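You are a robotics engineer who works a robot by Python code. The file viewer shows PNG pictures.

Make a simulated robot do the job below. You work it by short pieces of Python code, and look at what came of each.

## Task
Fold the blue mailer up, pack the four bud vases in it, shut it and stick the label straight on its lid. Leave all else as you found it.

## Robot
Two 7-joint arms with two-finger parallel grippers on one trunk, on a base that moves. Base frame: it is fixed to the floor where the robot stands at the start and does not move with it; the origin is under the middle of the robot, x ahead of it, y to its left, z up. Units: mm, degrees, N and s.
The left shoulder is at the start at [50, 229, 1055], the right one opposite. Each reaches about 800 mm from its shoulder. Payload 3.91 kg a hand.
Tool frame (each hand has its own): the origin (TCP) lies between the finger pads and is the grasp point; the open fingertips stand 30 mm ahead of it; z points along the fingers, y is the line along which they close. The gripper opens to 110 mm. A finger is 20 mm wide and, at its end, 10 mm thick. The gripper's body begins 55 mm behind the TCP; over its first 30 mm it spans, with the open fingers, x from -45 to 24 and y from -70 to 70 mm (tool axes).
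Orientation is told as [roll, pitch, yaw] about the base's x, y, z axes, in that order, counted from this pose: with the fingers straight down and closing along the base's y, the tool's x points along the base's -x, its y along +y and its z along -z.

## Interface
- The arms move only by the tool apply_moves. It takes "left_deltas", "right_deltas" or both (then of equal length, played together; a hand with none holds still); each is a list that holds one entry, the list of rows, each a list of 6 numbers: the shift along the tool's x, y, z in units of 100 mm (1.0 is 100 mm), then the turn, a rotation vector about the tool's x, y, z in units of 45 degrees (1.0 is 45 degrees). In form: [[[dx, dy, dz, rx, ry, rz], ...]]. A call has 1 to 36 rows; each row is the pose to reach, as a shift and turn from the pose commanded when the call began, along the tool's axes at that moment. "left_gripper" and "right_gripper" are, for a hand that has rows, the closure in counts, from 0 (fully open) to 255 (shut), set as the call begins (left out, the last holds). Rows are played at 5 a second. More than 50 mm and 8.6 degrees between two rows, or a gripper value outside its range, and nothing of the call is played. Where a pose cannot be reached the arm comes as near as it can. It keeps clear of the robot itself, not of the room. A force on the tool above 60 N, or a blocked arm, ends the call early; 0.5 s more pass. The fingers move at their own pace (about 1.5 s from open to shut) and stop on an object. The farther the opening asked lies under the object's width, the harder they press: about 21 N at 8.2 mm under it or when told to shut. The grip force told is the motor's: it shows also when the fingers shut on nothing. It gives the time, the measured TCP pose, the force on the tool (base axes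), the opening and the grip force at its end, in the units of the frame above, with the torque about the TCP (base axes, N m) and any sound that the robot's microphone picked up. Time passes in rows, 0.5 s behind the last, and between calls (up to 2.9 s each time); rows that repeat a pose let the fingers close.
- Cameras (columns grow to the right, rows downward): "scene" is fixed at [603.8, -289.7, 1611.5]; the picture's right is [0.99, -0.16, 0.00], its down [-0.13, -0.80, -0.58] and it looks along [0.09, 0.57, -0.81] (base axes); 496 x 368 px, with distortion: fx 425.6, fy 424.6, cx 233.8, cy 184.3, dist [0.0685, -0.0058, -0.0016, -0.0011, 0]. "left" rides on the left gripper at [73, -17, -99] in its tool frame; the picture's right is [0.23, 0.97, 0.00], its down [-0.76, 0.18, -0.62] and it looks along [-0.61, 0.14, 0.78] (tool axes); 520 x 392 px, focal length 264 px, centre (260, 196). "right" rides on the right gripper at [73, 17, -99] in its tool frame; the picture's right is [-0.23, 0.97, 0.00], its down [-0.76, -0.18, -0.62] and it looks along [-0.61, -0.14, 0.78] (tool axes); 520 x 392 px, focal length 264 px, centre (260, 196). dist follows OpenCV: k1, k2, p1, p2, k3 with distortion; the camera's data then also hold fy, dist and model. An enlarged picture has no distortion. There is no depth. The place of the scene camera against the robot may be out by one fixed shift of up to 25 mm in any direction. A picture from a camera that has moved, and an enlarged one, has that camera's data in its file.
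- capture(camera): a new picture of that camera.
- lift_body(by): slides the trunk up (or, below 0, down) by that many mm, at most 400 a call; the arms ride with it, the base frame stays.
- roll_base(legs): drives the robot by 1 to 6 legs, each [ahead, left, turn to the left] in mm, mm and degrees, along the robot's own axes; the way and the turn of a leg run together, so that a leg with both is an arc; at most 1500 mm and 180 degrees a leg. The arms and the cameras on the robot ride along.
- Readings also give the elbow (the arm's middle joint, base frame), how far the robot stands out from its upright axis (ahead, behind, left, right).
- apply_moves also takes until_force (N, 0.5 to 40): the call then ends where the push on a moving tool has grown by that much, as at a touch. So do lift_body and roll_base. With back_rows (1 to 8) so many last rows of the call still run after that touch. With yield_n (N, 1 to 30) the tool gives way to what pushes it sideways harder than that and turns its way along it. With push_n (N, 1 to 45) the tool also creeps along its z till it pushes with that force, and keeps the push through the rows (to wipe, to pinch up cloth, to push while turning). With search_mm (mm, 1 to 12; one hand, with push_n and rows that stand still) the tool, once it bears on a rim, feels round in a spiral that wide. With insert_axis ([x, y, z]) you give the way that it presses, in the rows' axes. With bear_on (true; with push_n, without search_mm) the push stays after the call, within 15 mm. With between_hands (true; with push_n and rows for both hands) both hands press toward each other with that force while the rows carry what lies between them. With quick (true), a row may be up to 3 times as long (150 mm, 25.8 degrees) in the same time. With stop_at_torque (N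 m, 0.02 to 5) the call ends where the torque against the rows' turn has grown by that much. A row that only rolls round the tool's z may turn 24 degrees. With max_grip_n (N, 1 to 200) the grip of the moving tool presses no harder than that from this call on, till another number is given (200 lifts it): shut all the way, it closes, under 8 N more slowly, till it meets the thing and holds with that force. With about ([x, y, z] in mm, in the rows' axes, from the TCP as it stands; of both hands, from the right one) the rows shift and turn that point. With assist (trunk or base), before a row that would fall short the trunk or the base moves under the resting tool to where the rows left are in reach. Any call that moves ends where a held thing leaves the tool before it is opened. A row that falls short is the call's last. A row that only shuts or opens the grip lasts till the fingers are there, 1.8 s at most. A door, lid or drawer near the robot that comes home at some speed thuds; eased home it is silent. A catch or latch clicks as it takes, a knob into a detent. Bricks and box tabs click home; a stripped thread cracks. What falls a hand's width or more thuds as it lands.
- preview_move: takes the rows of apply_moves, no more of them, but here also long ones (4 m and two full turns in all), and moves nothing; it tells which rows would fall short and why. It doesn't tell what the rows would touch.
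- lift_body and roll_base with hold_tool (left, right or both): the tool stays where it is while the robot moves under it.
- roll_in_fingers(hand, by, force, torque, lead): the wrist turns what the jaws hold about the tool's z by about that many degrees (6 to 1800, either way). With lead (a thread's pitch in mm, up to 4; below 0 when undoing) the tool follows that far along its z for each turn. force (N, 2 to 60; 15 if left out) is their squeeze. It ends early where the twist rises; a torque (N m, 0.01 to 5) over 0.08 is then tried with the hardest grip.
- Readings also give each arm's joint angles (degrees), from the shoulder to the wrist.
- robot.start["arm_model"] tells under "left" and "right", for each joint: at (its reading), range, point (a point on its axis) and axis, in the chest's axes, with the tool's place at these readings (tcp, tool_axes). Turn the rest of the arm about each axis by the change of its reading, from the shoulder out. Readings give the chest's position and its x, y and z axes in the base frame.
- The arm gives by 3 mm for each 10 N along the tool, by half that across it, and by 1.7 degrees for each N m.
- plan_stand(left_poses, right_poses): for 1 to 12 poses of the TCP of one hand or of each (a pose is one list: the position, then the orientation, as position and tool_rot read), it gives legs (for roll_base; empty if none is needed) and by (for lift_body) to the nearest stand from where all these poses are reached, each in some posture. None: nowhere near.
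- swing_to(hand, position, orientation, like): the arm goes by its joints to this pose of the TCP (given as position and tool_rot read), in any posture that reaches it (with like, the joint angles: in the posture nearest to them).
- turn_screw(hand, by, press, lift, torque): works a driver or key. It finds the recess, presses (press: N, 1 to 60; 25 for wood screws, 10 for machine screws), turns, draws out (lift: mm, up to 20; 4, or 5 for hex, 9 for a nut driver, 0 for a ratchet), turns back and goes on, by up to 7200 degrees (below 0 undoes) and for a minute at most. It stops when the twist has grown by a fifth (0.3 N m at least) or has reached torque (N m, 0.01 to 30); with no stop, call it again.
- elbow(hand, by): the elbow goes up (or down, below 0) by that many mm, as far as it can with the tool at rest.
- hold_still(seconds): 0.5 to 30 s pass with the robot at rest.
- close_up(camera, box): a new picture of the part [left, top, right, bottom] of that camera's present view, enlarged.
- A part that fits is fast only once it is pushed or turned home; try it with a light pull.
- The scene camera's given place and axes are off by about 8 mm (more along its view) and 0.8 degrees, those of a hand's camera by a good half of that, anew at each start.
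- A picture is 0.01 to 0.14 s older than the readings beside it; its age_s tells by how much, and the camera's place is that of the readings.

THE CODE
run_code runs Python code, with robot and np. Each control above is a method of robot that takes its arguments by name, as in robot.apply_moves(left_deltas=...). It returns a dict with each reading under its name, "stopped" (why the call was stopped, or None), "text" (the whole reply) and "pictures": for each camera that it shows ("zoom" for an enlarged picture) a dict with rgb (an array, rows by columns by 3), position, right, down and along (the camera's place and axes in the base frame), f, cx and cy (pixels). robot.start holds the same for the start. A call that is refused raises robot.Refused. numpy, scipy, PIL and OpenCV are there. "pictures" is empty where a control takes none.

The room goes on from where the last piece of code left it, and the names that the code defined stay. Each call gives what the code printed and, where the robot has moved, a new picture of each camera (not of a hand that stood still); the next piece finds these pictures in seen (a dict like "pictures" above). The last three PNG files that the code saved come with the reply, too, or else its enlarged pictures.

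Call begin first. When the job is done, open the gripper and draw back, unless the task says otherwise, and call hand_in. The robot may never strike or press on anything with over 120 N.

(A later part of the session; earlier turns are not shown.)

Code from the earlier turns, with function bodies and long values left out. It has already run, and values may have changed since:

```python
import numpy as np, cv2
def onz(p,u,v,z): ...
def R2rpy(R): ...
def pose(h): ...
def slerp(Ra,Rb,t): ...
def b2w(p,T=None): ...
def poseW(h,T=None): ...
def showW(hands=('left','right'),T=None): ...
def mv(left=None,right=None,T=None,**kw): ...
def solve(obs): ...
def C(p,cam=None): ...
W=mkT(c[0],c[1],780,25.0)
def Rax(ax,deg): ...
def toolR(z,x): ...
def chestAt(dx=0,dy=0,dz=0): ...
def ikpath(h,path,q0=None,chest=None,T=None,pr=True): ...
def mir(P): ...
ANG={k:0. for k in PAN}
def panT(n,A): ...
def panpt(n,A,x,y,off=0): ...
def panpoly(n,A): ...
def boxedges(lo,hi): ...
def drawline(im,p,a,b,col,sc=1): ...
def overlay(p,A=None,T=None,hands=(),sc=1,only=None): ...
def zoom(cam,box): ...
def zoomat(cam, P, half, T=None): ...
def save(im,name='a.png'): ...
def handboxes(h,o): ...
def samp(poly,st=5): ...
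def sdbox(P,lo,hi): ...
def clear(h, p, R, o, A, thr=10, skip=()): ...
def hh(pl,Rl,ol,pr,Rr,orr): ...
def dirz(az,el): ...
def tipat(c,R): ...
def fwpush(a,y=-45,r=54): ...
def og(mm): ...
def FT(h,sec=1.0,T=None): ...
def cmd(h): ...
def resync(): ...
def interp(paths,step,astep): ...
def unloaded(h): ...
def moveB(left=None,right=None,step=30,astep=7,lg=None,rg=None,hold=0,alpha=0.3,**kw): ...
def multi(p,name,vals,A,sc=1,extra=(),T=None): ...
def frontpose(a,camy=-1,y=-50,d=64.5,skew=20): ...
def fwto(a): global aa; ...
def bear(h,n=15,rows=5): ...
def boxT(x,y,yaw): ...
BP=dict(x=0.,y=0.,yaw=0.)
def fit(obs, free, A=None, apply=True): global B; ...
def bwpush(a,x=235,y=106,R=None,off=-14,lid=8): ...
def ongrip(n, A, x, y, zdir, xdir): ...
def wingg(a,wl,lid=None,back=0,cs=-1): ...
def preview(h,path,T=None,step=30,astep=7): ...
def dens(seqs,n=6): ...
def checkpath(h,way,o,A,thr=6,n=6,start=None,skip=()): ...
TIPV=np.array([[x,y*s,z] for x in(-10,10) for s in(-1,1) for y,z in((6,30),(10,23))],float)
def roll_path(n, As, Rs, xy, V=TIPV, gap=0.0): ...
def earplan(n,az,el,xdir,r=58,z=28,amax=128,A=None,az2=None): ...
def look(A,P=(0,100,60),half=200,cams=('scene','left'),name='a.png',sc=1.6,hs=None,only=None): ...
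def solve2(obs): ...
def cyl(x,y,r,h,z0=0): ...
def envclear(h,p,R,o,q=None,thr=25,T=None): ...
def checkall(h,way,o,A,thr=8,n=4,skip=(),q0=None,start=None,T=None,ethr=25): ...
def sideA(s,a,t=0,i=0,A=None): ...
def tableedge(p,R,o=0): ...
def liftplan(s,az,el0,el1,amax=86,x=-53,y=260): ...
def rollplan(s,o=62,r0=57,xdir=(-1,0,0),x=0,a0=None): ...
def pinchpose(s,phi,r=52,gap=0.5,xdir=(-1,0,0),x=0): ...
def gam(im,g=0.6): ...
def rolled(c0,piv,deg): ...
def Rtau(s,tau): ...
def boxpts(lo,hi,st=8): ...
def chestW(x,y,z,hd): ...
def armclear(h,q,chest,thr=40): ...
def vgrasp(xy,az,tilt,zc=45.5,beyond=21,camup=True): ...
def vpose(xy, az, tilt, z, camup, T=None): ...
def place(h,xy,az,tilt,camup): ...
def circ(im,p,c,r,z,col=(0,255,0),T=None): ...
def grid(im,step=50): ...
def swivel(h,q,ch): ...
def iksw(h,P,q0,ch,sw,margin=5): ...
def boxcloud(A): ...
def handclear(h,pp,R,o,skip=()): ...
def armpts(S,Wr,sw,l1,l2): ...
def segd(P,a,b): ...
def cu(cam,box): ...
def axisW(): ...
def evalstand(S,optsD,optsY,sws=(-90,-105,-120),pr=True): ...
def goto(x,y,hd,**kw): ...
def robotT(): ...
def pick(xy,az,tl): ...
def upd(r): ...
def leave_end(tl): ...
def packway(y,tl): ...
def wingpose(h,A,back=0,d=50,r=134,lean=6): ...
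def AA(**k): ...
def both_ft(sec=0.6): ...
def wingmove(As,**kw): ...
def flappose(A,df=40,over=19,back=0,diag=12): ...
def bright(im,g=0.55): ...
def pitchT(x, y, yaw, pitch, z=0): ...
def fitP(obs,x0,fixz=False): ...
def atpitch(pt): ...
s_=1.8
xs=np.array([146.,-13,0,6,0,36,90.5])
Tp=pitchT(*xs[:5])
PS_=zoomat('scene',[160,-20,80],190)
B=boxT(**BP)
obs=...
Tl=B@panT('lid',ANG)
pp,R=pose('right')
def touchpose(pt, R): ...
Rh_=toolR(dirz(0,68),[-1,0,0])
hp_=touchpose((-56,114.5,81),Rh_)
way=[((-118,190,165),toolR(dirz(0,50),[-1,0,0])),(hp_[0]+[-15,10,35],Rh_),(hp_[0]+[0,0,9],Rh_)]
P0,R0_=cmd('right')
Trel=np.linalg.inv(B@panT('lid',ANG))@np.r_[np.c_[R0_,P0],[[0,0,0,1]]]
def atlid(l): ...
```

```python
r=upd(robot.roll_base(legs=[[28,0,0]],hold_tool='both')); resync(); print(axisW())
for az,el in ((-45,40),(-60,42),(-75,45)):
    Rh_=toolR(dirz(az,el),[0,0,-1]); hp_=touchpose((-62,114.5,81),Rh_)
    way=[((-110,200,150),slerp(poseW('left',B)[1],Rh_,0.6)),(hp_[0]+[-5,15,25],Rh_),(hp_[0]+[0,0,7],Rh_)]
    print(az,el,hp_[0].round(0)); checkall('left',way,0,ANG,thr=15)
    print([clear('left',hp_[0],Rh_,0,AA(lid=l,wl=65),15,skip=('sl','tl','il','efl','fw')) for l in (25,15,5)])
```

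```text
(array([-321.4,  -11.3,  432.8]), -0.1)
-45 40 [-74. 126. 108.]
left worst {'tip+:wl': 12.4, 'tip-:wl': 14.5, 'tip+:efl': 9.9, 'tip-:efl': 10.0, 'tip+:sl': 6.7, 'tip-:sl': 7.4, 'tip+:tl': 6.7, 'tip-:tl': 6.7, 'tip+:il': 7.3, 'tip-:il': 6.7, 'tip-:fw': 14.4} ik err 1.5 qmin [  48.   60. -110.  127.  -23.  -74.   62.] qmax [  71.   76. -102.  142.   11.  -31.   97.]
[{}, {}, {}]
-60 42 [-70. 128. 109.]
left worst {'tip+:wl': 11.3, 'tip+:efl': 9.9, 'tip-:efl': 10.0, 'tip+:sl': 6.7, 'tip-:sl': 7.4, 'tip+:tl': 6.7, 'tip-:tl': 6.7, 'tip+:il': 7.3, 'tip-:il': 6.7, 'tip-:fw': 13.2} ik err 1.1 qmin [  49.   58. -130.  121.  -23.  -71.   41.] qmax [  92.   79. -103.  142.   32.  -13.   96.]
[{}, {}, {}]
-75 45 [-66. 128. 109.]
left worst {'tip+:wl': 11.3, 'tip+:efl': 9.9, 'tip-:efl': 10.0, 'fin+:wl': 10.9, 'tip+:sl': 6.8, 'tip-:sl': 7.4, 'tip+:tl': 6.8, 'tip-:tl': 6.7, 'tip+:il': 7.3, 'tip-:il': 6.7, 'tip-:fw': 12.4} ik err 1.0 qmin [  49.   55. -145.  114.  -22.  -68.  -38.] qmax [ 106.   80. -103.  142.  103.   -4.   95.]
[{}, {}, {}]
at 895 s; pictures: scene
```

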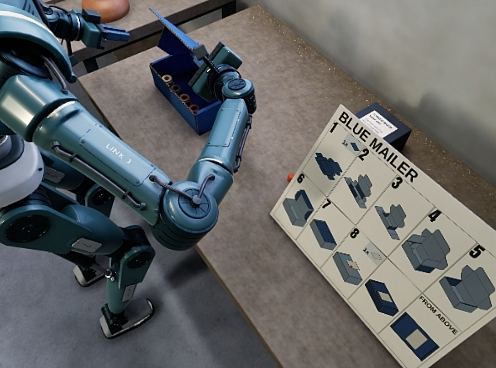

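```python
Rh_=toolR(dirz(-45,42),[0,0,-1]); hp_=touchpose((-63,114.5,81),Rh_)
Rl0=poseW('left',B)[1]
way=[((-85,200,140),slerp(Rl0,Rh_,0.3)),((-80,170,135),slerp(Rl0,Rh_,0.8)),(hp_[0]+[-3,8,20],Rh_),(hp_[0]+[0,0,7],Rh_)]
checkall('left',way,0,ANG,thr=10)
mv(left=way,T=B,step=18,astep=6,hold=2,lg=255,max_grip_n=200)
r=mv(left=[(hp_[0]+[0,0,-6],Rh_)],T=B,step=1.5,until_force=3); showW(T=B); print(hp_[0].round(1),both_ft())
PL_=zoomat('left',[-63,114,81],50,T=B); PS_=zoomat('scene',[-40,60,80],110,T=B)
save(np.hstack([overlay(p,ANG,sc=1.5,only=['wl','tl','fw','sl'])[:545] for p in (PS_,PL_)]),'a.png')
```

```text
left worst {'tip+:sl': 6.7, 'tip+:tl': 6.7, 'tip-:tl': 6.7, 'tip-:il': 6.7, 'tip+:efl': 10.0, 'tip-:efl': 10.0, 'tip-:sl': 7.4, 'tip+:il': 7.4} ik err 0.0 qmin [  47.   59. -110.  127.  -22.  -78.   61.] qmax [  71.   69. -101.  141.   14.  -33.   98.]
  !! stopped in row 7 (left hand): the force on the tool changed by as much as was asked; the commanded pose now lies on the row's line, as far along as the tool got
t 900.1 stopped stopped in row 7 (left hand): the force on the tool changed by as much as was asked; the commanded pose now lies on the row's line, as far along as the tool got
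  left [-73.4 126.2 109.5] [ -0.1 -48.  -44.9] F [-0.5 -0.4  0.4] open 0.1 g 14.8 J [66, 59, -107, 126, 11, -33, 61] elb [-257.  488.  359.]
  right [ -45.8 -110.1  233.1] [ 74.8  49.8 -20. ] F [ 0.4 -0.1  0.3] open 2.6 g 9.7 J [38, 58, -56, 107, 143, -40, 55] elb [-306. -479.  300.]
[-74.  125.5 108.5] {'left': (array([-0.1,  0.2,  0.4]), array([-0.01, -0.02,  0.  ])), 'right': (array([-0.2, -0.1,  0.3]), array([ 0.01, -0.  , -0.02]))}
at 901 s; pictures: scene, left, a.png
```

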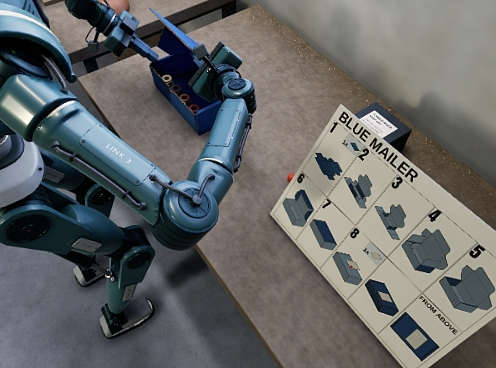

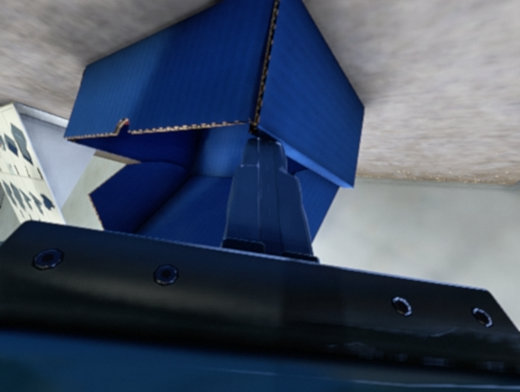

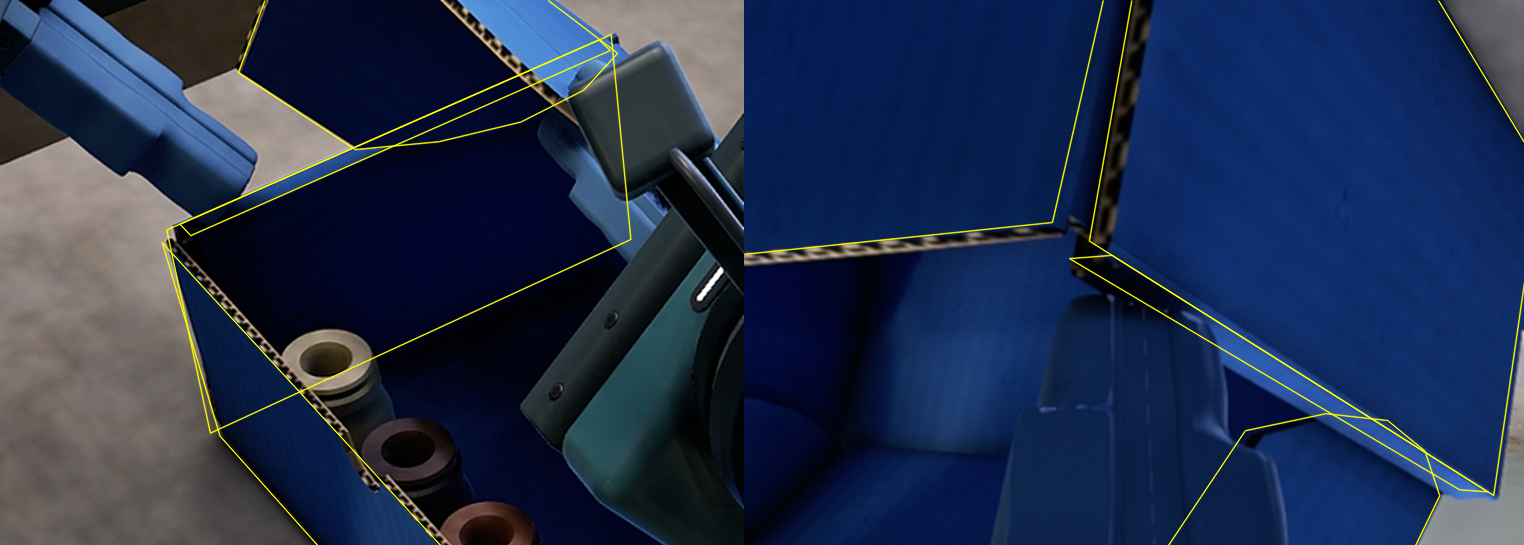

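```python
pp,R=poseW('left',B); mv(left=[(pp+[0,0,-1.3],R)],T=B,hold=2); print(both_ft())
P0,R0_=cmd('right'); Trel=np.linalg.inv(B@panT('lid',ANG))@np.r_[np.c_[R0_,P0],[[0,0,0,1]]]
for l0 in (37,25):
    r=mv(right=[atlid(l) for l in np.arange(l0-1.5,l0-12.1,-1.5)],T=B,step=8,astep=3,hold=1); print(l0-12,both_ft(),r['right_opening'])
    if np.linalg.norm(r['right_force'])>6: break
A=AA(lid=l0-12,wl=70,wr=70)
PL_=zoomat('left',[0,60,81],130,T=B); PS_=zoomat('scene',[20,0,110],200,T=B)
save(np.hstack([overlay(p,A,sc=1.5,only=['wl','wr','lid','tl','fw','sl','sr'])[:545] for p in (PS_,PL_)]),'a.png')
```

```text
{'left': (array([0.4, 0.1, 2.3]), array([-0.03,  0.  , -0.01])), 'right': (array([ 0.1, -0.1,  0.2]), array([-0.03,  0.  , -0.01]))}
25 {'left': (array([ 0.3, -0.1,  3.2]), array([-0.03, -0.07,  0.04])), 'right': (array([ 0.4,  0.3, -1.5]), array([-0.02, -0.02, -0.02]))} 2.6
13 {'left': (array([0.5, 0.2, 3.1]), array([-0.04, -0.01,  0.02])), 'right': (array([-0.4,  0.9, -1.6]), array([0.04, 0.06, 0.09]))} 2.6
at 907 s; pictures: scene, right, a.png
```

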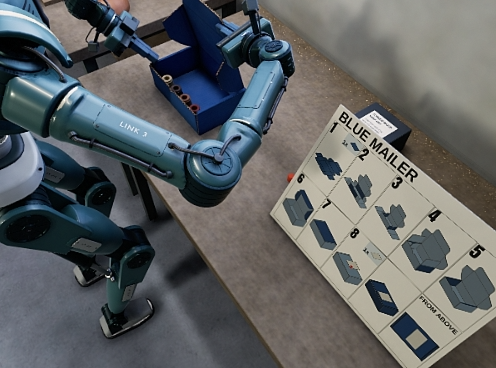

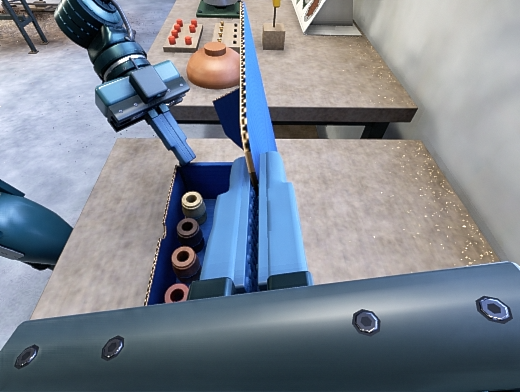

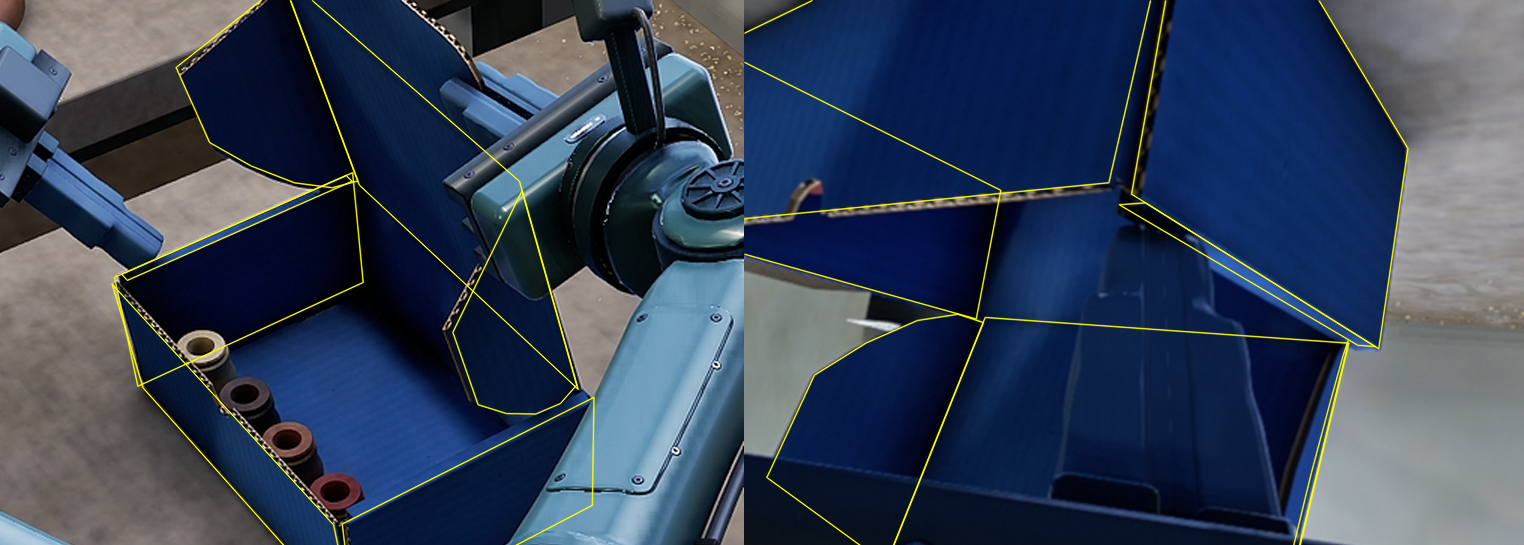

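```python
def lidtorque():
    f,t=FT('right',1.0); pp,R=poseW('right',B); hinge=panpt('lid',ANG,154.7,0); return round(float((t+np.cross((pp-hinge)/1000,f))[1]),3),f
for l0 in (13,1):
    r=mv(right=[atlid(l) for l in np.arange(l0-1.5,l0-12.1,-1.5)],T=B,step=8,astep=3,hold=1); print(l0-12,lidtorque(),r['right_opening'],r['left_force'])
    if np.linalg.norm(r['right_force'])>6: break
l0-=12
for l1_ in (-3,4):
    r=mv(right=[atlid(l) for l in np.linspace(l0,l1_,6)[1:]],T=B,step=8,astep=3,hold=1); l0=l1_; print(l0,lidtorque())
```

```text
1 (-0.127, array([-0.76, -0.18, -0.34])) 2.6 [0.7, 0.0, 2.6]
-11 (-0.103, array([-0.9 ,  0.77, -1.69])) 2.6 [0.4, -0.6, 4.2]
-3 (-0.058, array([-0.01, -0.18,  0.13]))
4 (0.038, array([ 0.27, -1.24,  1.14]))
at 918 s; pictures: scene, right
```

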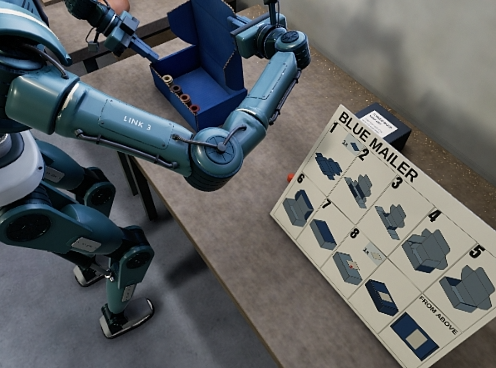

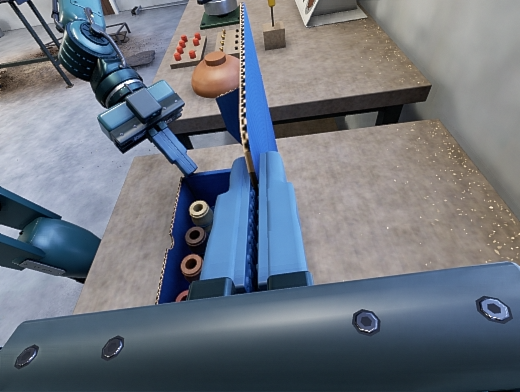

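```python
pp,R=b2w(cmd('right')[0],B),B[:3,:3].T@cmd('right')[1]
mv(right=[(pp,R)],T=B,rg=og(24),hold=5)
mv(right=[(pp-55*R[:,2],R)],T=B,step=12,hold=1)
ANG.update(lid=3,wl=70,wr=73)
pp,R=poseW('right',B)
hov=vpose((-58,-45),0,12,75,False)
way=[(pp+[-70,-30,-10],slerp(R,hov[1],0.25)),(pp+[-130,-10,-50],slerp(R,hov[1],0.65)),(hov[0]+[-10,-60,35],hov[1]),hov]
checkall('right',way,36,ANG,thr=25)
```

```text
right worst {} ik err 0.0 qmin [ 56.  25. -86.  80.  56. -92.  78.] qmax [ 69.  57. -55. 121. 138. -71.  91.]
at 922 s; pictures: scene, right
```

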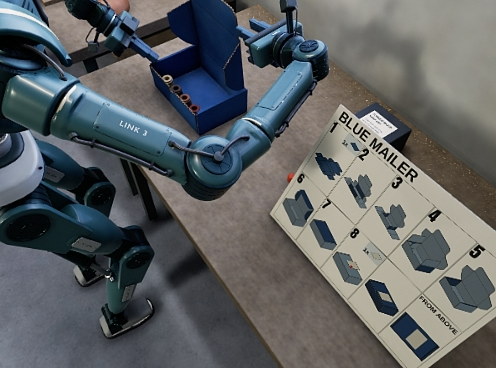

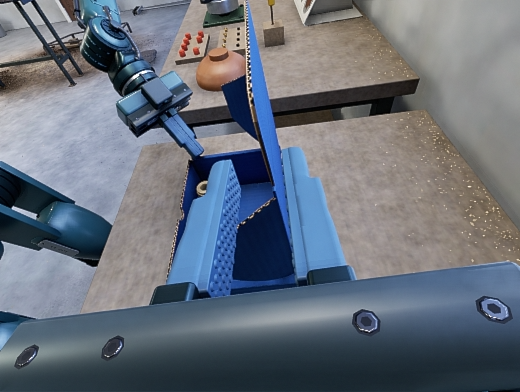

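```python
pl_,Rl0=poseW('left',B)
mv(left=[(pl_+[-3,5,25],Rl0),(pl_+[10,110,70],Rl0)],T=B,step=20,hold=1)
mv(right=way,T=B,step=28,astep=6,hold=2,rg=og(36)); showW(T=B)
PR_=zoomat('right',[-50,-20,49],110,T=B); PS_=zoomat('scene',[-20,0,60],130,T=B)
save(np.hstack([overlay(p,ANG,sc=1.7,only=['fw','sl','sr','tl','tr','bw'])[:620] for p in (PS_,PR_)]),'a.png')
```

```text
t 929.6 stopped None
  left [-65.7 234.7 179.1] [  0.  -47.9 -44.9] F [-0.  -0.8 -0.4] open 0.1 g 14.7 J [91, 82, -120, 129, 57, -20, 17] elb [-352.  537.  425.]
  right [-63.2 -47.  140.5] [ -0.1 -11.8   0.1] F [ 0.4 -0.8  0. ] open 35.4 g 0.0 J [68, 25, -86, 110, 58, -90, 83] elb [-153. -341.  327.]
at 930 s; pictures: scene, right, left, a.png
```

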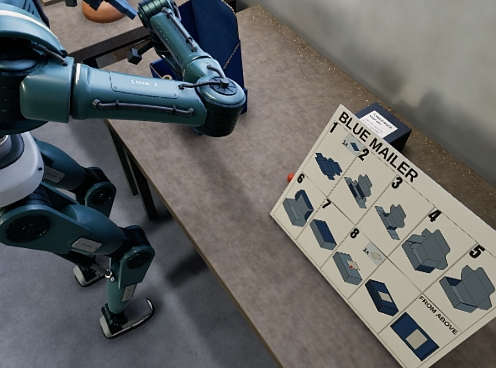

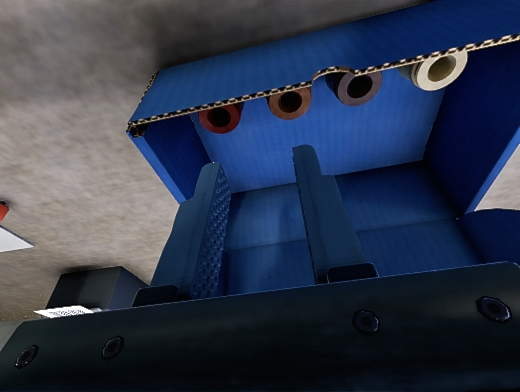

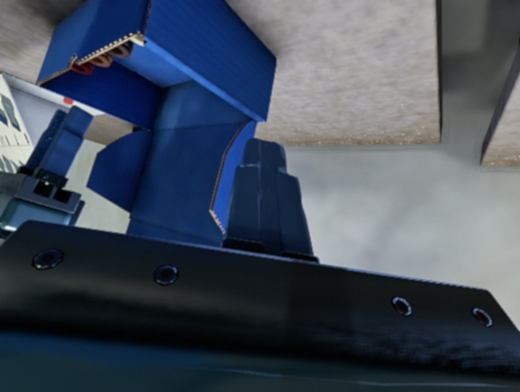

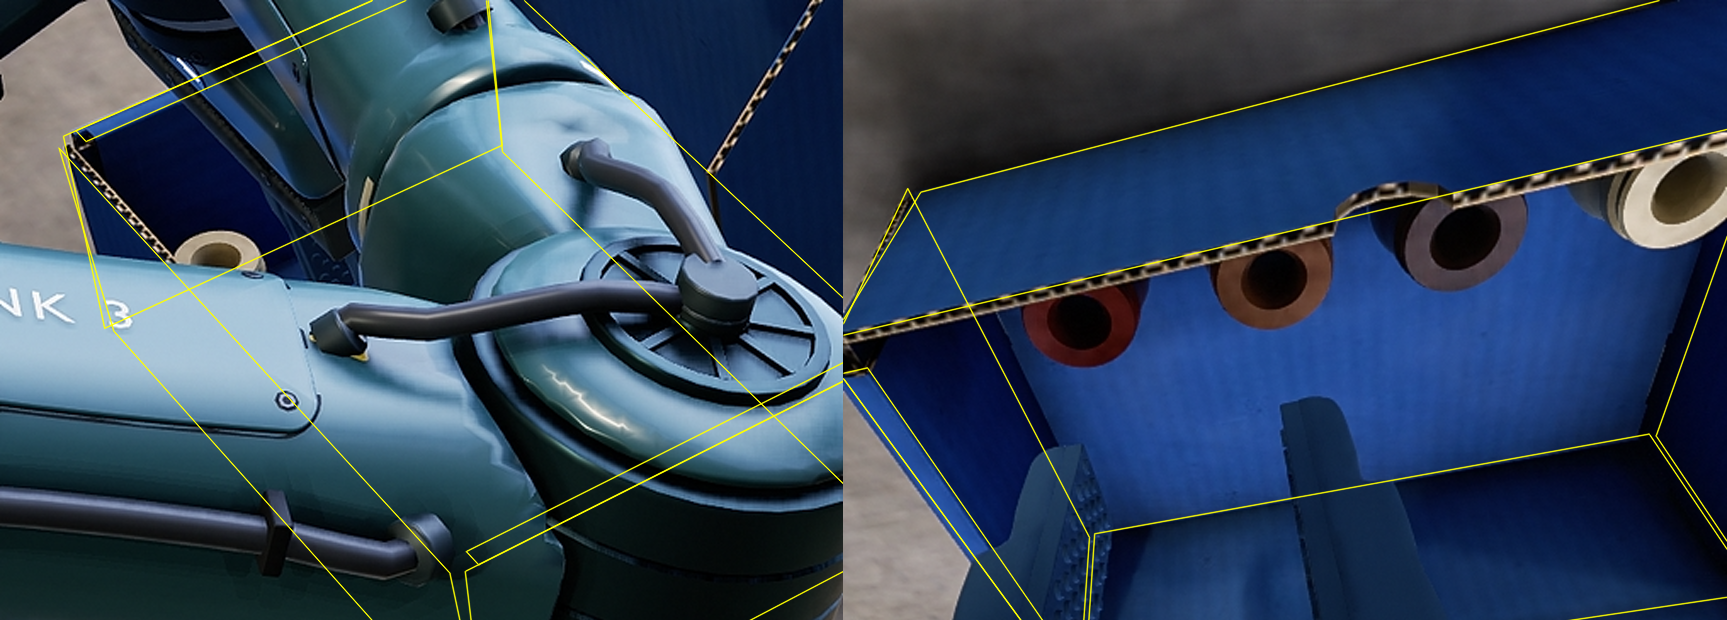

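```python
s_=1.7; o_=843
VB={}
for nm,uv in (('red',(1079,321)),('orange',(1273,280)),('dark',(1466,235)),('yellow',(1688,190))):
    VB[nm]=b2w(onz(PR_,(uv[0]-o_)/s_,uv[1]/s_,780+51.4),B)[:2]; print(nm,VB[nm].round(1))
print('fw top',[b2w(onz(PR_,(u-o_)/s_,v/s_,780+79),B).round(1) for u,v in ((900,326),(1300,237),(1700,145))])
for nm in VB:
    for tl in (6,10):
        print(nm,tl,clear('right',*vpose(VB[nm],0,tl,2.4,False),35,AA(fw=87.8),12))
```

```text
red [-56.5 -71.7]
orange [-55.8 -22.8]
dark [-56.3  22.4]
yellow [-55.1  70.7]
fw top [array([ -80.9, -100. ,   79. ]), array([-80.2, -17.4,  79. ]), array([-80.1,  53.5,  79. ])]
red 6 {'tip+:fw': 9.9, 'tip-:fw': 9.9, 'fin+:fw': 7.3, 'fin-:fw': 7.3, 'fin-:efr': 9.4, 'fin-:tr': 5.9, 'tip-:ir': 10.9, 'fin-:ir': 5.9}
red 10 {'tip+:fw': 9.1, 'tip-:fw': 9.1, 'fin+:fw': 4.7, 'fin-:fw': 4.7, 'fin-:efr': 9.4, 'fin-:tr': 5.9, 'tip-:ir': 10.9, 'fin-:ir': 5.9}
orange 6 {'tip+:fw': 10.6, 'tip-:fw': 10.6, 'fin+:fw': 8.0, 'fin-:fw': 8.0}
orange 10 {'tip+:fw': 9.8, 'tip-:fw': 9.8, 'fin+:fw': 5.4, 'fin-:fw': 5.4}
dark 6 {'tip+:fw': 10.1, 'tip-:fw': 10.1, 'fin+:fw': 7.5, 'fin-:fw': 7.5}
dark 10 {'tip+:fw': 9.3, 'tip-:fw': 9.3, 'fin+:fw': 4.9, 'fin-:fw': 4.9}
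yellow 6 {'tip+:fw': 11.3, 'tip-:fw': 11.3, 'fin+:fw': 8.7, 'fin-:fw': 8.7, 'fin+:efl': 10.4, 'fin+:tl': 6.9, 'tip+:il': 11.9, 'fin+:il': 6.9}
yellow 10 {'tip+:fw': 10.5, 'tip-:fw': 10.5, 'fin+:fw': 6.1, 'fin-:fw': 6.1, 'fin+:efl': 10.4, 'fin+:tl': 6.9, 'tip+:il': 11.9, 'fin+:il': 6.9}
at 930 s; pictures: none, as the robot has not moved
```

```python
ANG.update(fw=87.8)
for x_ in (-30,-22,-15): print(x_,clear('right',*vpose((x_,-68),0,7,2.4,False),40,ANG,25),clear('right',*vpose((x_,68),0,7,40,False),40,ANG,25))
def shift_vase(src,dst,tl=7,op=37,dy=0):
    s0=(src[0],src[1]+dy)
    mv(right=[vpose(s0,0,tl,55,False)],T=B,step=18,rg=og(op),hold=2,max_grip_n=200)
    mv(right=[vpose(s0,0,tl,22,False)],T=B,step=8,hold=2)
    r=mv(right=[vpose(s0,0,tl,2.4,False)],T=B,step=3,hold=2,until_force=2.5)
    if r['stopped']: showW(('right',),T=B); return False
    if dy: mv(right=[vpose(src,0,tl,2.4,False)],T=B,hold=1)
    r=mv(right=[vpose(src,0,tl,2.4,False)],T=B,rg=255,hold=6,max_grip_n=10); print('grip',r['right_opening'],r['right_force'])
    if not 29<r['right_opening']<34: return False
    mv(right=[vpose((src[0]+2,src[1]),0,tl,9,False),vpose(dst,0,tl,9,False)],T=B,step=6,hold=2)
    r=mv(right=[vpose(dst,0,tl,-1,False)],T=B,step=1.2,until_force=2.2)
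    pp,R=poseW('right',B); print('foot z',round(pp[2]-vpose(dst,0,tl,0,False)[0][2],1),bool(r['stopped']))
    mv(right=[(pp,R)],T=B,rg=og(37),hold=4,max_grip_n=200)
    mv(right=[(pp+[0,0,22],R)],T=B,step=6); mv(right=[(pp+[-8,0,58],R)],T=B,step=15,hold=1)
    return True
print(shift_vase(VB['red'],(-24,-68)))
PR_=zoomat('right',[-40,-30,49],110,T=B); save(PR_['rgb'],'a.png')
```

```text
-30 {'tip-:efr': 15.6, 'fin-:efr': 10.6, 'body:wr': 22.1, 'wrist:wr': 8.4, 'tip-:sr': 18.6, 'fin-:sr': 13.6, 'tip-:tr': 22.9, 'fin-:tr': 7.1, 'tip-:ir': 12.1, 'fin-:ir': 7.1} {'tip+:efl': 15.6, 'fin+:efl': 21.2, 'body:wl': 20.3, 'tip+:sl': 18.6, 'fin+:sl': 19.8, 'tip+:tl': 12.1, 'fin+:tl': 15.9, 'tip+:il': 12.1, 'fin+:il': 15.9}
-22 {'tip-:ebr': 21.3, 'fin-:ebr': 18.9, 'tip-:efr': 15.6, 'fin-:efr': 10.6, 'body:wr': 14.2, 'block:wr': 22.9, 'wrist:wr': 6.2, 'tip-:sr': 18.6, 'fin-:sr': 13.6, 'tip-:tr': 22.9, 'fin-:tr': 7.1, 'tip-:ir': 12.1, 'fin-:ir': 7.1} {'tip+:efl': 15.6, 'fin+:efl': 21.4, 'body:wl': 12.3, 'block:wl': 25.0, 'tip+:sl': 18.6, 'fin+:sl': 19.9, 'tip+:tl': 12.1, 'fin+:tl': 15.9, 'tip+:il': 12.1, 'fin+:il': 15.9}
-15 {'tip-:ebr': 17.4, 'fin-:ebr': 13.8, 'tip-:efr': 15.6, 'fin-:efr': 10.6, 'body:wr': 7.3, 'block:wr': 20.8, 'wrist:wr': 4.2, 'tip-:sr': 18.6, 'fin-:sr': 13.6, 'tip-:tr': 22.9, 'fin-:tr': 7.1, 'tip-:ir': 12.1, 'fin-:ir': 7.1} {'tip+:ebl': 23.1, 'tip+:efl': 15.9, 'fin+:efl': 22.2, 'body:wl': 5.4, 'block:wl': 22.5, 'wrist:wl': 24.6, 'tip+:sl': 18.6, 'fin+:sl': 19.8, 'tip+:tl': 12.1, 'fin+:tl': 15.9, 'tip+:il': 12.1, 'fin+:il': 15.9}
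grip 31.1 [0.8, 0.0, -0.3]
  !! stopped in row 9 (right hand): the force on the tool changed by as much as was asked; the commanded pose now lies on the row's line, as far along as the tool got
foot z 2.6 True
True
at 944 s; pictures: scene, right, a.png
```

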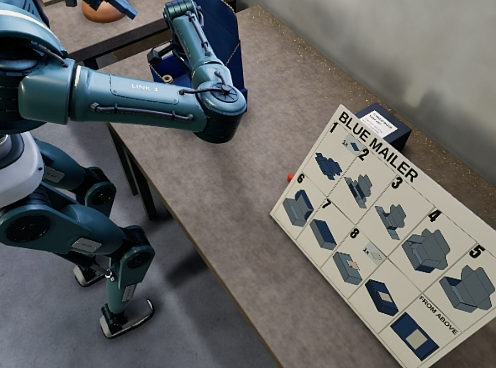

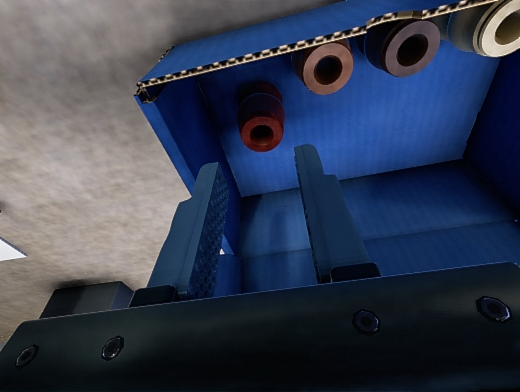

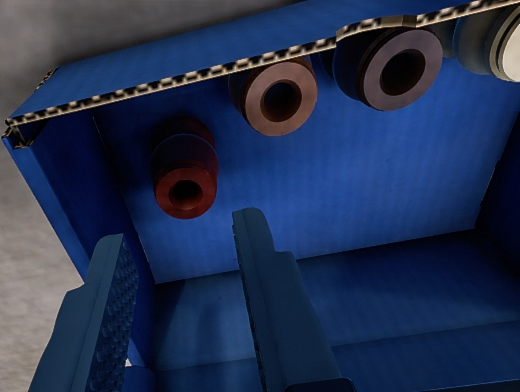

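```python
print([b2w(onz(PR_,u,v,780+51.4),B).round(1) for u,v in ((185,193),(280,100),(402,72))])
print(clear('right',*vpose((8,-22),0,7,2.4,False),40,ANG,25),clear('right',*vpose((8,22),0,7,40,False),40,ANG,25))
ok=shift_vase(VB['yellow'],(-24,68))
if ok: ok=shift_vase(VB['orange'],(8,-24),dy=-1.2)
if ok: ok=shift_vase(VB['dark'],(8,24))
print(ok)
mv(right=[vpose((-45,-10),0,0,110,False)],T=B,step=20,hold=2)
PR_=zoomat('right',[0,0,49],130,T=B); save(overlay(PR_,ANG,sc=1.7,only=['fw','sl','sr','tl','tr','bw','wl','wr']),'a.png')
```

```text
[array([-22.8, -66.6,  51.4]), array([-54.5, -21.6,  51.4]), array([-54.1,  23.4,  51.4])]
{} {}
grip 31.5 [0.3, -0.1, 0.0]
  !! stopped in row 8 (right hand): the force on the tool changed by as much as was asked; the commanded pose now lies on the row's line, as far along as the tool got
foot z 2.3 True
grip 31.6 [-0.6, 0.4, 0.8]
  !! stopped in row 9 (right hand): the force on the tool changed by as much as was asked; the commanded pose now lies on the row's line, as far along as the tool got
foot z 2.8 True
grip 31.2 [-0.1, 0.3, 0.0]
  !! stopped in row 8 (right hand): the force on the tool changed by as much as was asked; the commanded pose now lies on the row's line, as far along as the tool got
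foot z 2.8 True
True
at 991 s; pictures: scene, right, a.png
```

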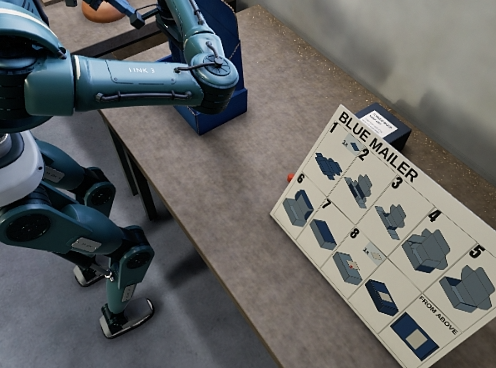

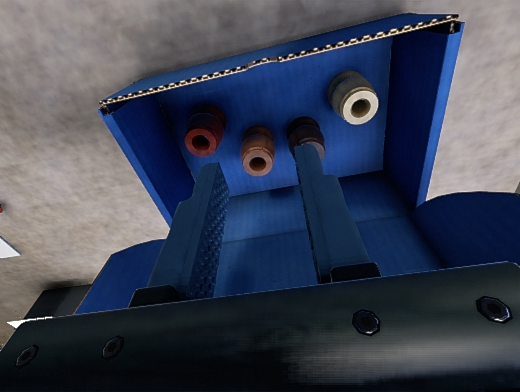

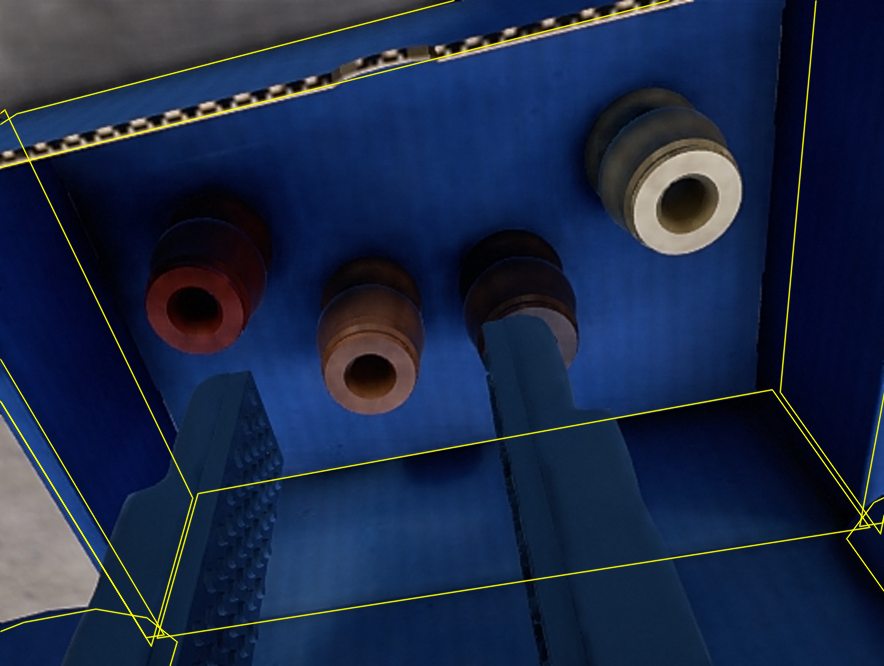

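```python
goto(-335,-12,0)
A=AA()
pL,RL=wingpose('left',A,back=45); pR,RR=wingpose('right',A,back=45); print(pL.round(0),R2rpy(RL).round(0),pR.round(0),R2rpy(RR).round(0))
pl_,Rl0=poseW('left',B); pr_,Rr0=poseW('right',B)
wl_=[((-60,220,240),slerp(Rl0,RL,0.6)),(pL+[-25,30,10],RL),(pL,RL)]; wr_=[((-60,-90,230),slerp(Rr0,RR,0.6)),(pR+[-25,0,10],RR),(pR,RR)]
a1=checkall('left',wl_,30,A,thr=20); a2=checkall('right',wr_,30,A,thr=20)
if min(list(a1.values())+list(a2.values())+[99])>7:
    mv(left=wl_,right=wr_,T=B,step=25,astep=6,hold=2,lg=og(34),rg=og(34),max_grip_n=200); showW(T=B)
    PL_=zoomat('left',[30,120,150],100,T=B); PR_=zoomat('right',[30,-120,150],100,T=B)
    save(np.hstack([overlay(p,A,sc=1.8,only=['wl','wr','lid','sl','sr','tl','tr','fw']) for p in (PL_,PR_)]),'a.png')
```

```text
(array([-335.2,  -11.5,  436.4]), -0.1) [468.0, 295.0, 598.0, 356.0]
[ 11. 127. 254.] [  1.  -9. -20.] [  10. -124.  254.] [-1. -9. 17.]
left worst {} ik err 0.0 qmin [  95.   34. -118.  100.   60.  -74.   23.] qmax [ 107.   79. -108.  131.   93.  -31.   46.]
right worst {} ik err 0.0 qmin [ 71.  20. -78.  99.  71. -99.  44.] qmax [ 78.  35. -72. 111.  75. -96.  74.]
t 995.0 stopped None
  left [ 12.4 125.4 253.8] [  1.3  -9.3 -20.2] F [-0.2 -0.2 -0.2] open 34.2 g 0.1 J [104, 34, -107, 100, 92, -74, 45] elb [-167.  389.  496.]
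  right [   9.9 -123.7  253.3] [-1.  -9.3 17.1] F [ 0.2  0.1 -0.7] open 34.3 g 0.1 J [77, 33, -72, 99, 73, -96, 44] elb [-172. -381.  381.]
at 995 s; pictures: scene, right, left, a.png
```

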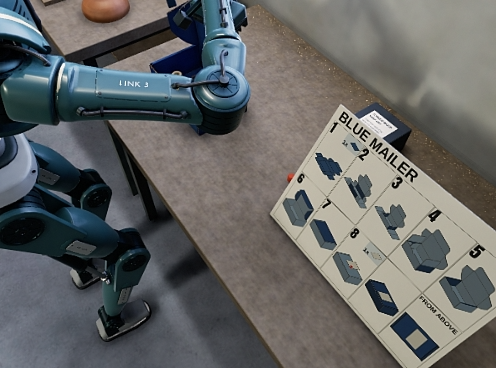

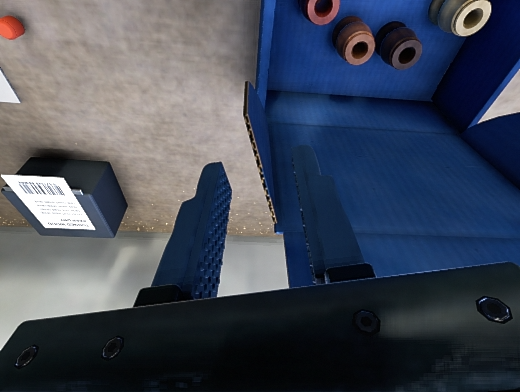

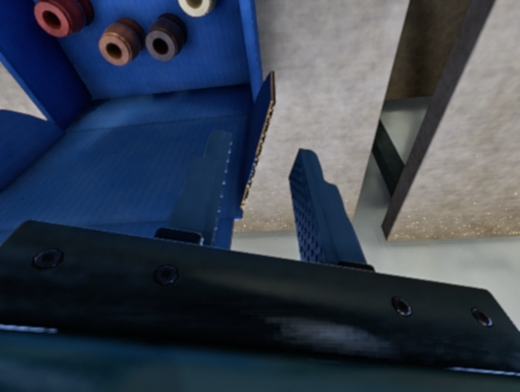

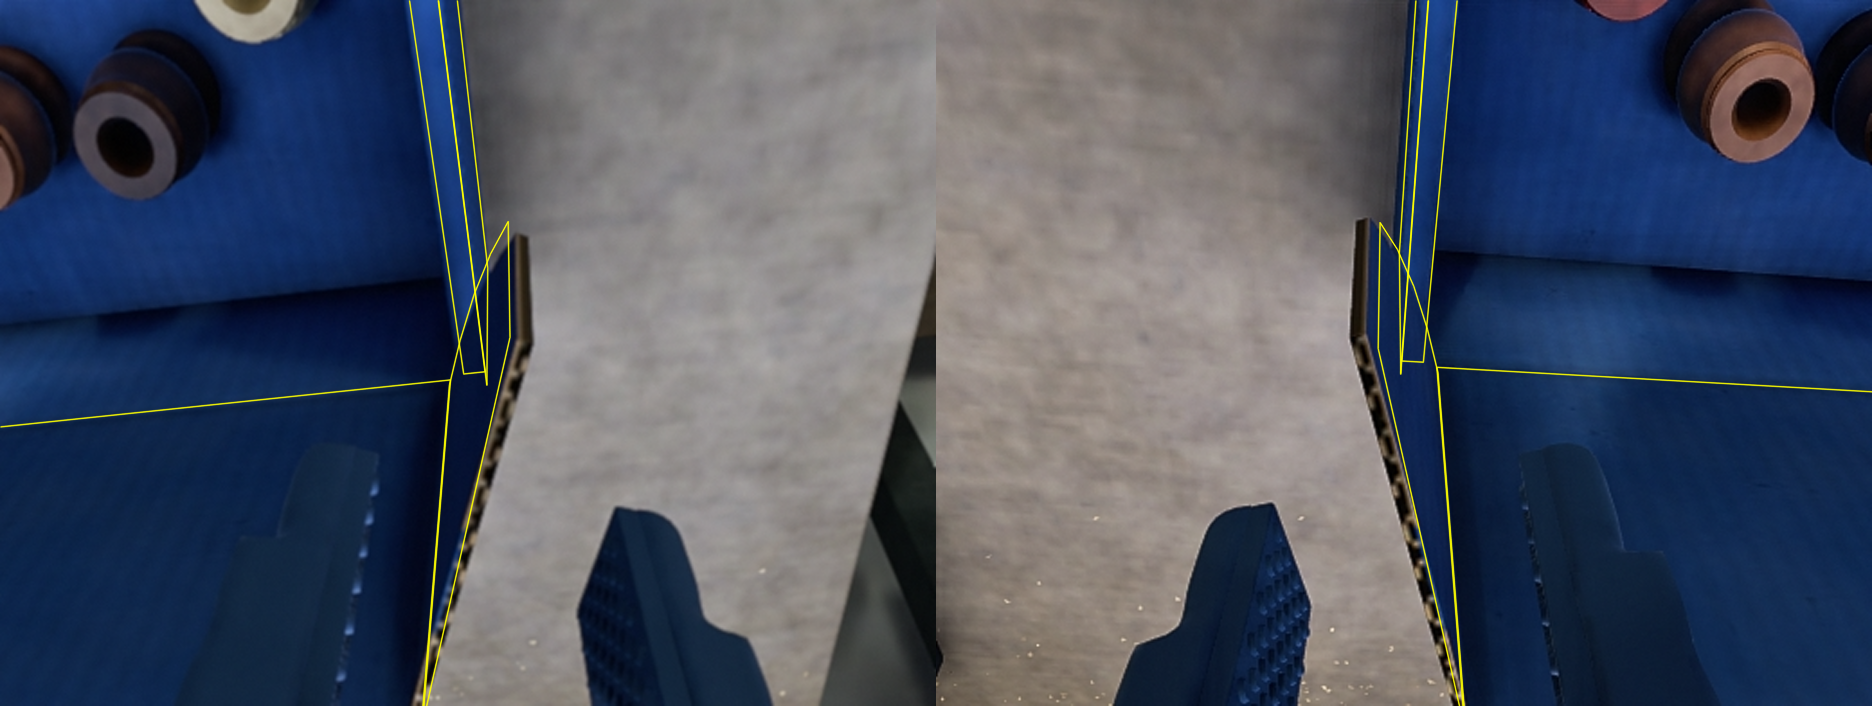

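```python
s_=1.8
PL2=zoomat('left',[70,107,215],45,T=B); PR2=zoomat('right',[70,-107,215],45,T=B)
obs=[(PL_,(521/s_,236/s_),'wl',(220,176)),(PL_,(525/s_,342/s_),'wl',(273,176)),(PR_,((1363-936)/s_,219/s_),'wr',(220,-176)),(PR_,((1358-936)/s_,338/s_),'wr',(273,-176))]
save(np.hstack([overlay(p,A,sc=1.6,only=['wl','wr','lid','tuck']) for p in (PL2,PR2)]),'a.png')
for p,uv in ((PL_,(441/s_,278/s_)),(PR_,((1437-936)/s_,251/s_))): print(b2w(onz(p,*uv,782.4),B).round(1))
```

```text
[ 79.8 100.9   2.4]
[  76.5 -104.2    2.4]
at 995 s; pictures: a.png
```

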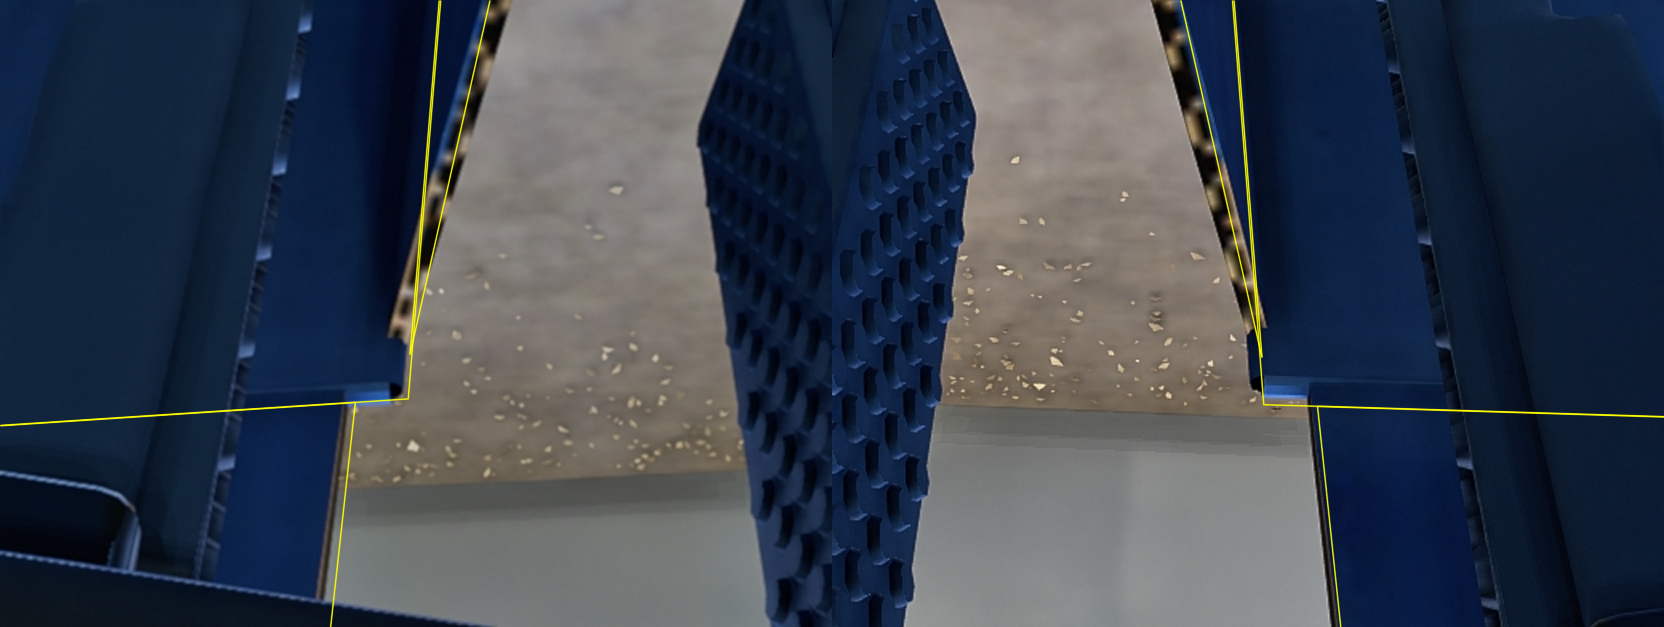

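```python
obs+=[(PL2,(402/1.6,391/1.6),'lid',(304.2,107)),(PR2,(422/1.6,391/1.6),'lid',(304.2,-107))]
fit(obs,['y','yaw','lid','wl','wr'])
A=AA()
r=mv(left=[wingpose('left',A)],right=[wingpose('right',A)],T=B,step=8,hold=2,until_force=3); print(r['stopped'])
if not r['stopped']:
    mv(left=[wingpose('left',A)],right=[wingpose('right',A)],T=B,hold=8,lg=255,rg=255,max_grip_n=8); print(both_ft())
    wingmove([AA(wl=ANG['wl']+(91-ANG['wl'])*t,wr=ANG['wr']+(91-ANG['wr'])*t) for t in np.linspace(0,1,10)[1:]])
    ANG.update(wl=91,wr=91); A=AA()
    PL_=zoomat('left',[50,107,120],70,T=B); PR_=zoomat('right',[50,-107,120],70,T=B)
    save(np.hstack([overlay(p,A,sc=1.5,only=['wl','wr','lid','tl','tr']) for p in (PL_,PR_)]),'a.png')
```

```text
{'y': -13.3, 'yaw': -0.1, 'lid': 3.4, 'wl': 67.4, 'wr': 70.4} res mm [1.3 0.6 0.6 0.2 1.  0.2]
None
{'left': (array([-0.3, -1.1,  0.3]), array([-0.  ,  0.01, -0.01])), 'right': (array([-0.5,  0.6,  0.4]), array([-0.04,  0.03, -0.01]))}
91 3 {'left': (array([ 0.6,  1.3, -0.2]), array([ 0.  , -0.01,  0.07])), 'right': (array([ 0.1, -1.3,  0.2]), array([-0.  , -0.08,  0.  ]))} None 2.2 2.6
at 1003 s; pictures: scene, right, left, a.png
```

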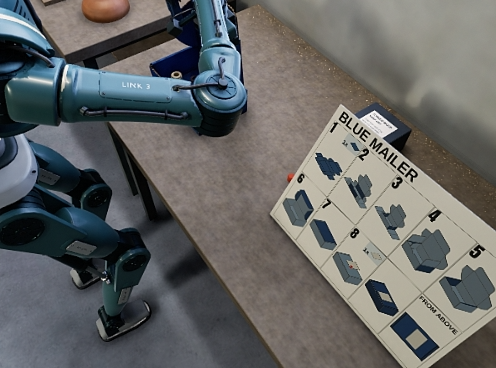

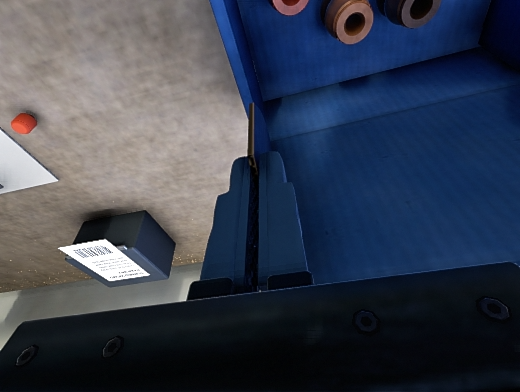

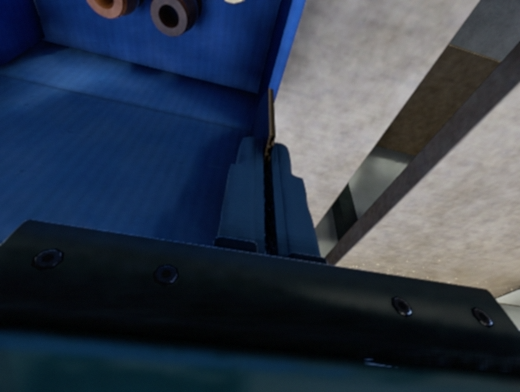

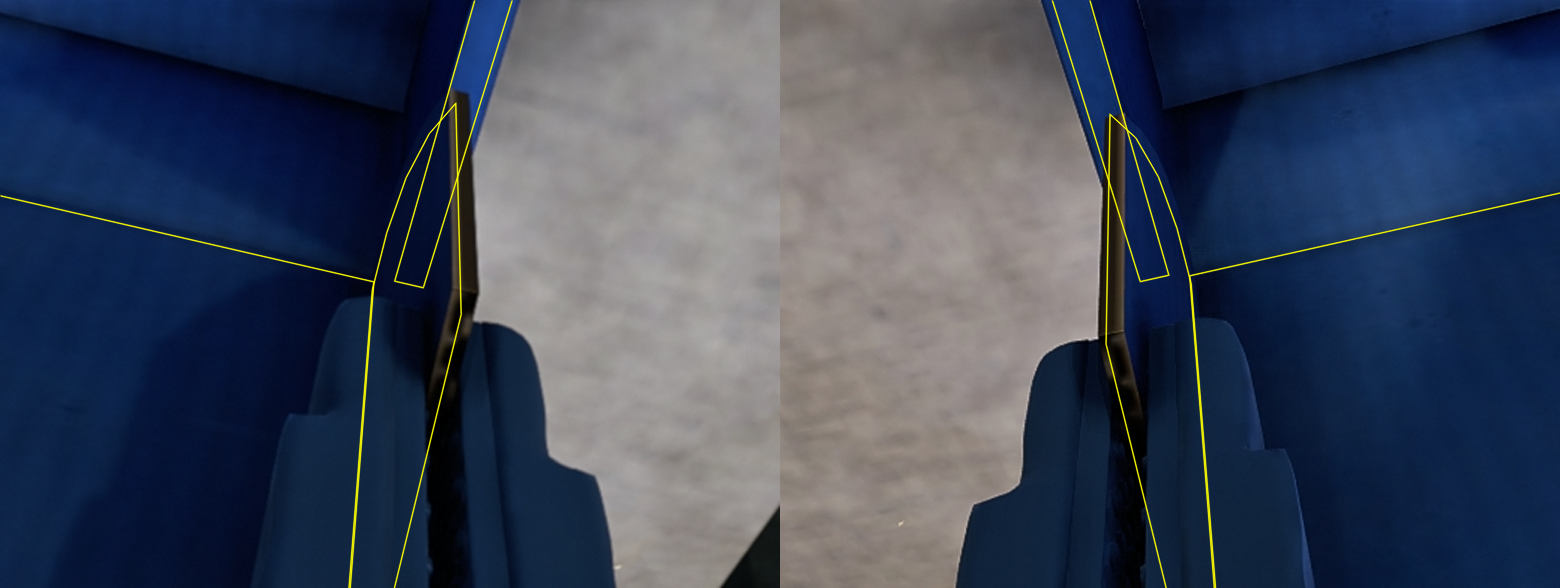

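```python
l0=ANG['lid']
for l1_ in (13,23,33,43,53):
    r=wingmove([AA(lid=l) for l in np.linspace(l0,l1_,8)[1:]]); l0=l1_
    if max(np.linalg.norm(r['left_force']),np.linalg.norm(r['right_force']))>7: break
ANG['lid']=l0; A=AA(); showW(T=B)
PL_=zoomat('left',[-10,107,90],60,T=B); PR_=zoomat('right',[-10,-107,90],60,T=B)
save(np.hstack([overlay(p,A,sc=1.5,only=['wl','wr','lid','tl','tr','fw']) for p in (PL_,PR_)]),'a.png')
PS_=zoomat('scene',[0,-40,90],160,T=B); save(overlay(PS_,A,sc=1.8,only=['wl','wr','lid','tl','tr','fw','sr']),'b.png')
```

```text
91 13 {'left': (array([0.5, 1.6, 0.3]), array([-0.01,  0.02,  0.01])), 'right': (array([-0.4, -1.6,  0.2]), array([-0.04,  0.02, -0.01]))} None 2.2 2.6
91 23 {'left': (array([1.2, 0.9, 1.8]), array([ 0.03, -0.13,  0.02])), 'right': (array([-0.1, -1.1, -0. ]), array([ 0.03, -0.06,  0.02]))} None 2.2 2.6
91 33 {'left': (array([0.7, 0.3, 2.4]), array([ 0.  , -0.02, -0.03])), 'right': (array([-0.2, -0.6, -0.2]), array([-0.03, -0.05, -0.02]))} None 2.2 2.6
91 43 {'left': (array([0.4, 1.1, 2.9]), array([ 0.07, -0.11,  0.  ])), 'right': (array([-0.2, -2.3, -0.1]), array([ 0.06, -0.07, -0.07]))} None 2.2 2.6
91 53 {'left': (array([-0.3,  1.8,  4.7]), array([ 0.01, -0.16,  0.07])), 'right': (array([ 0.1, -1.1,  0. ]), array([ 0.02, -0.06, -0.03]))} None 2.2 2.6
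t 1014.6 stopped None
  left [-63.7 106.6 117. ] [ -2.1 -59.6   2.3] F [-0.2  1.4  4.7] open 2.2 g 9.0 J [76, 29, -125, 123, -2, -90, 122] elb [-164.  362.  352.]
  right [ -62.8 -104.7  115.6] [  2.  -59.6  -2.3] F [ 0.3 -1.1  0.5] open 2.6 g 9.1 J [52, 37, -100, 123, -13, -87, 100] elb [-231. -405.  275.]
at 1015 s; pictures: scene, right, left, a.png, b.png
```

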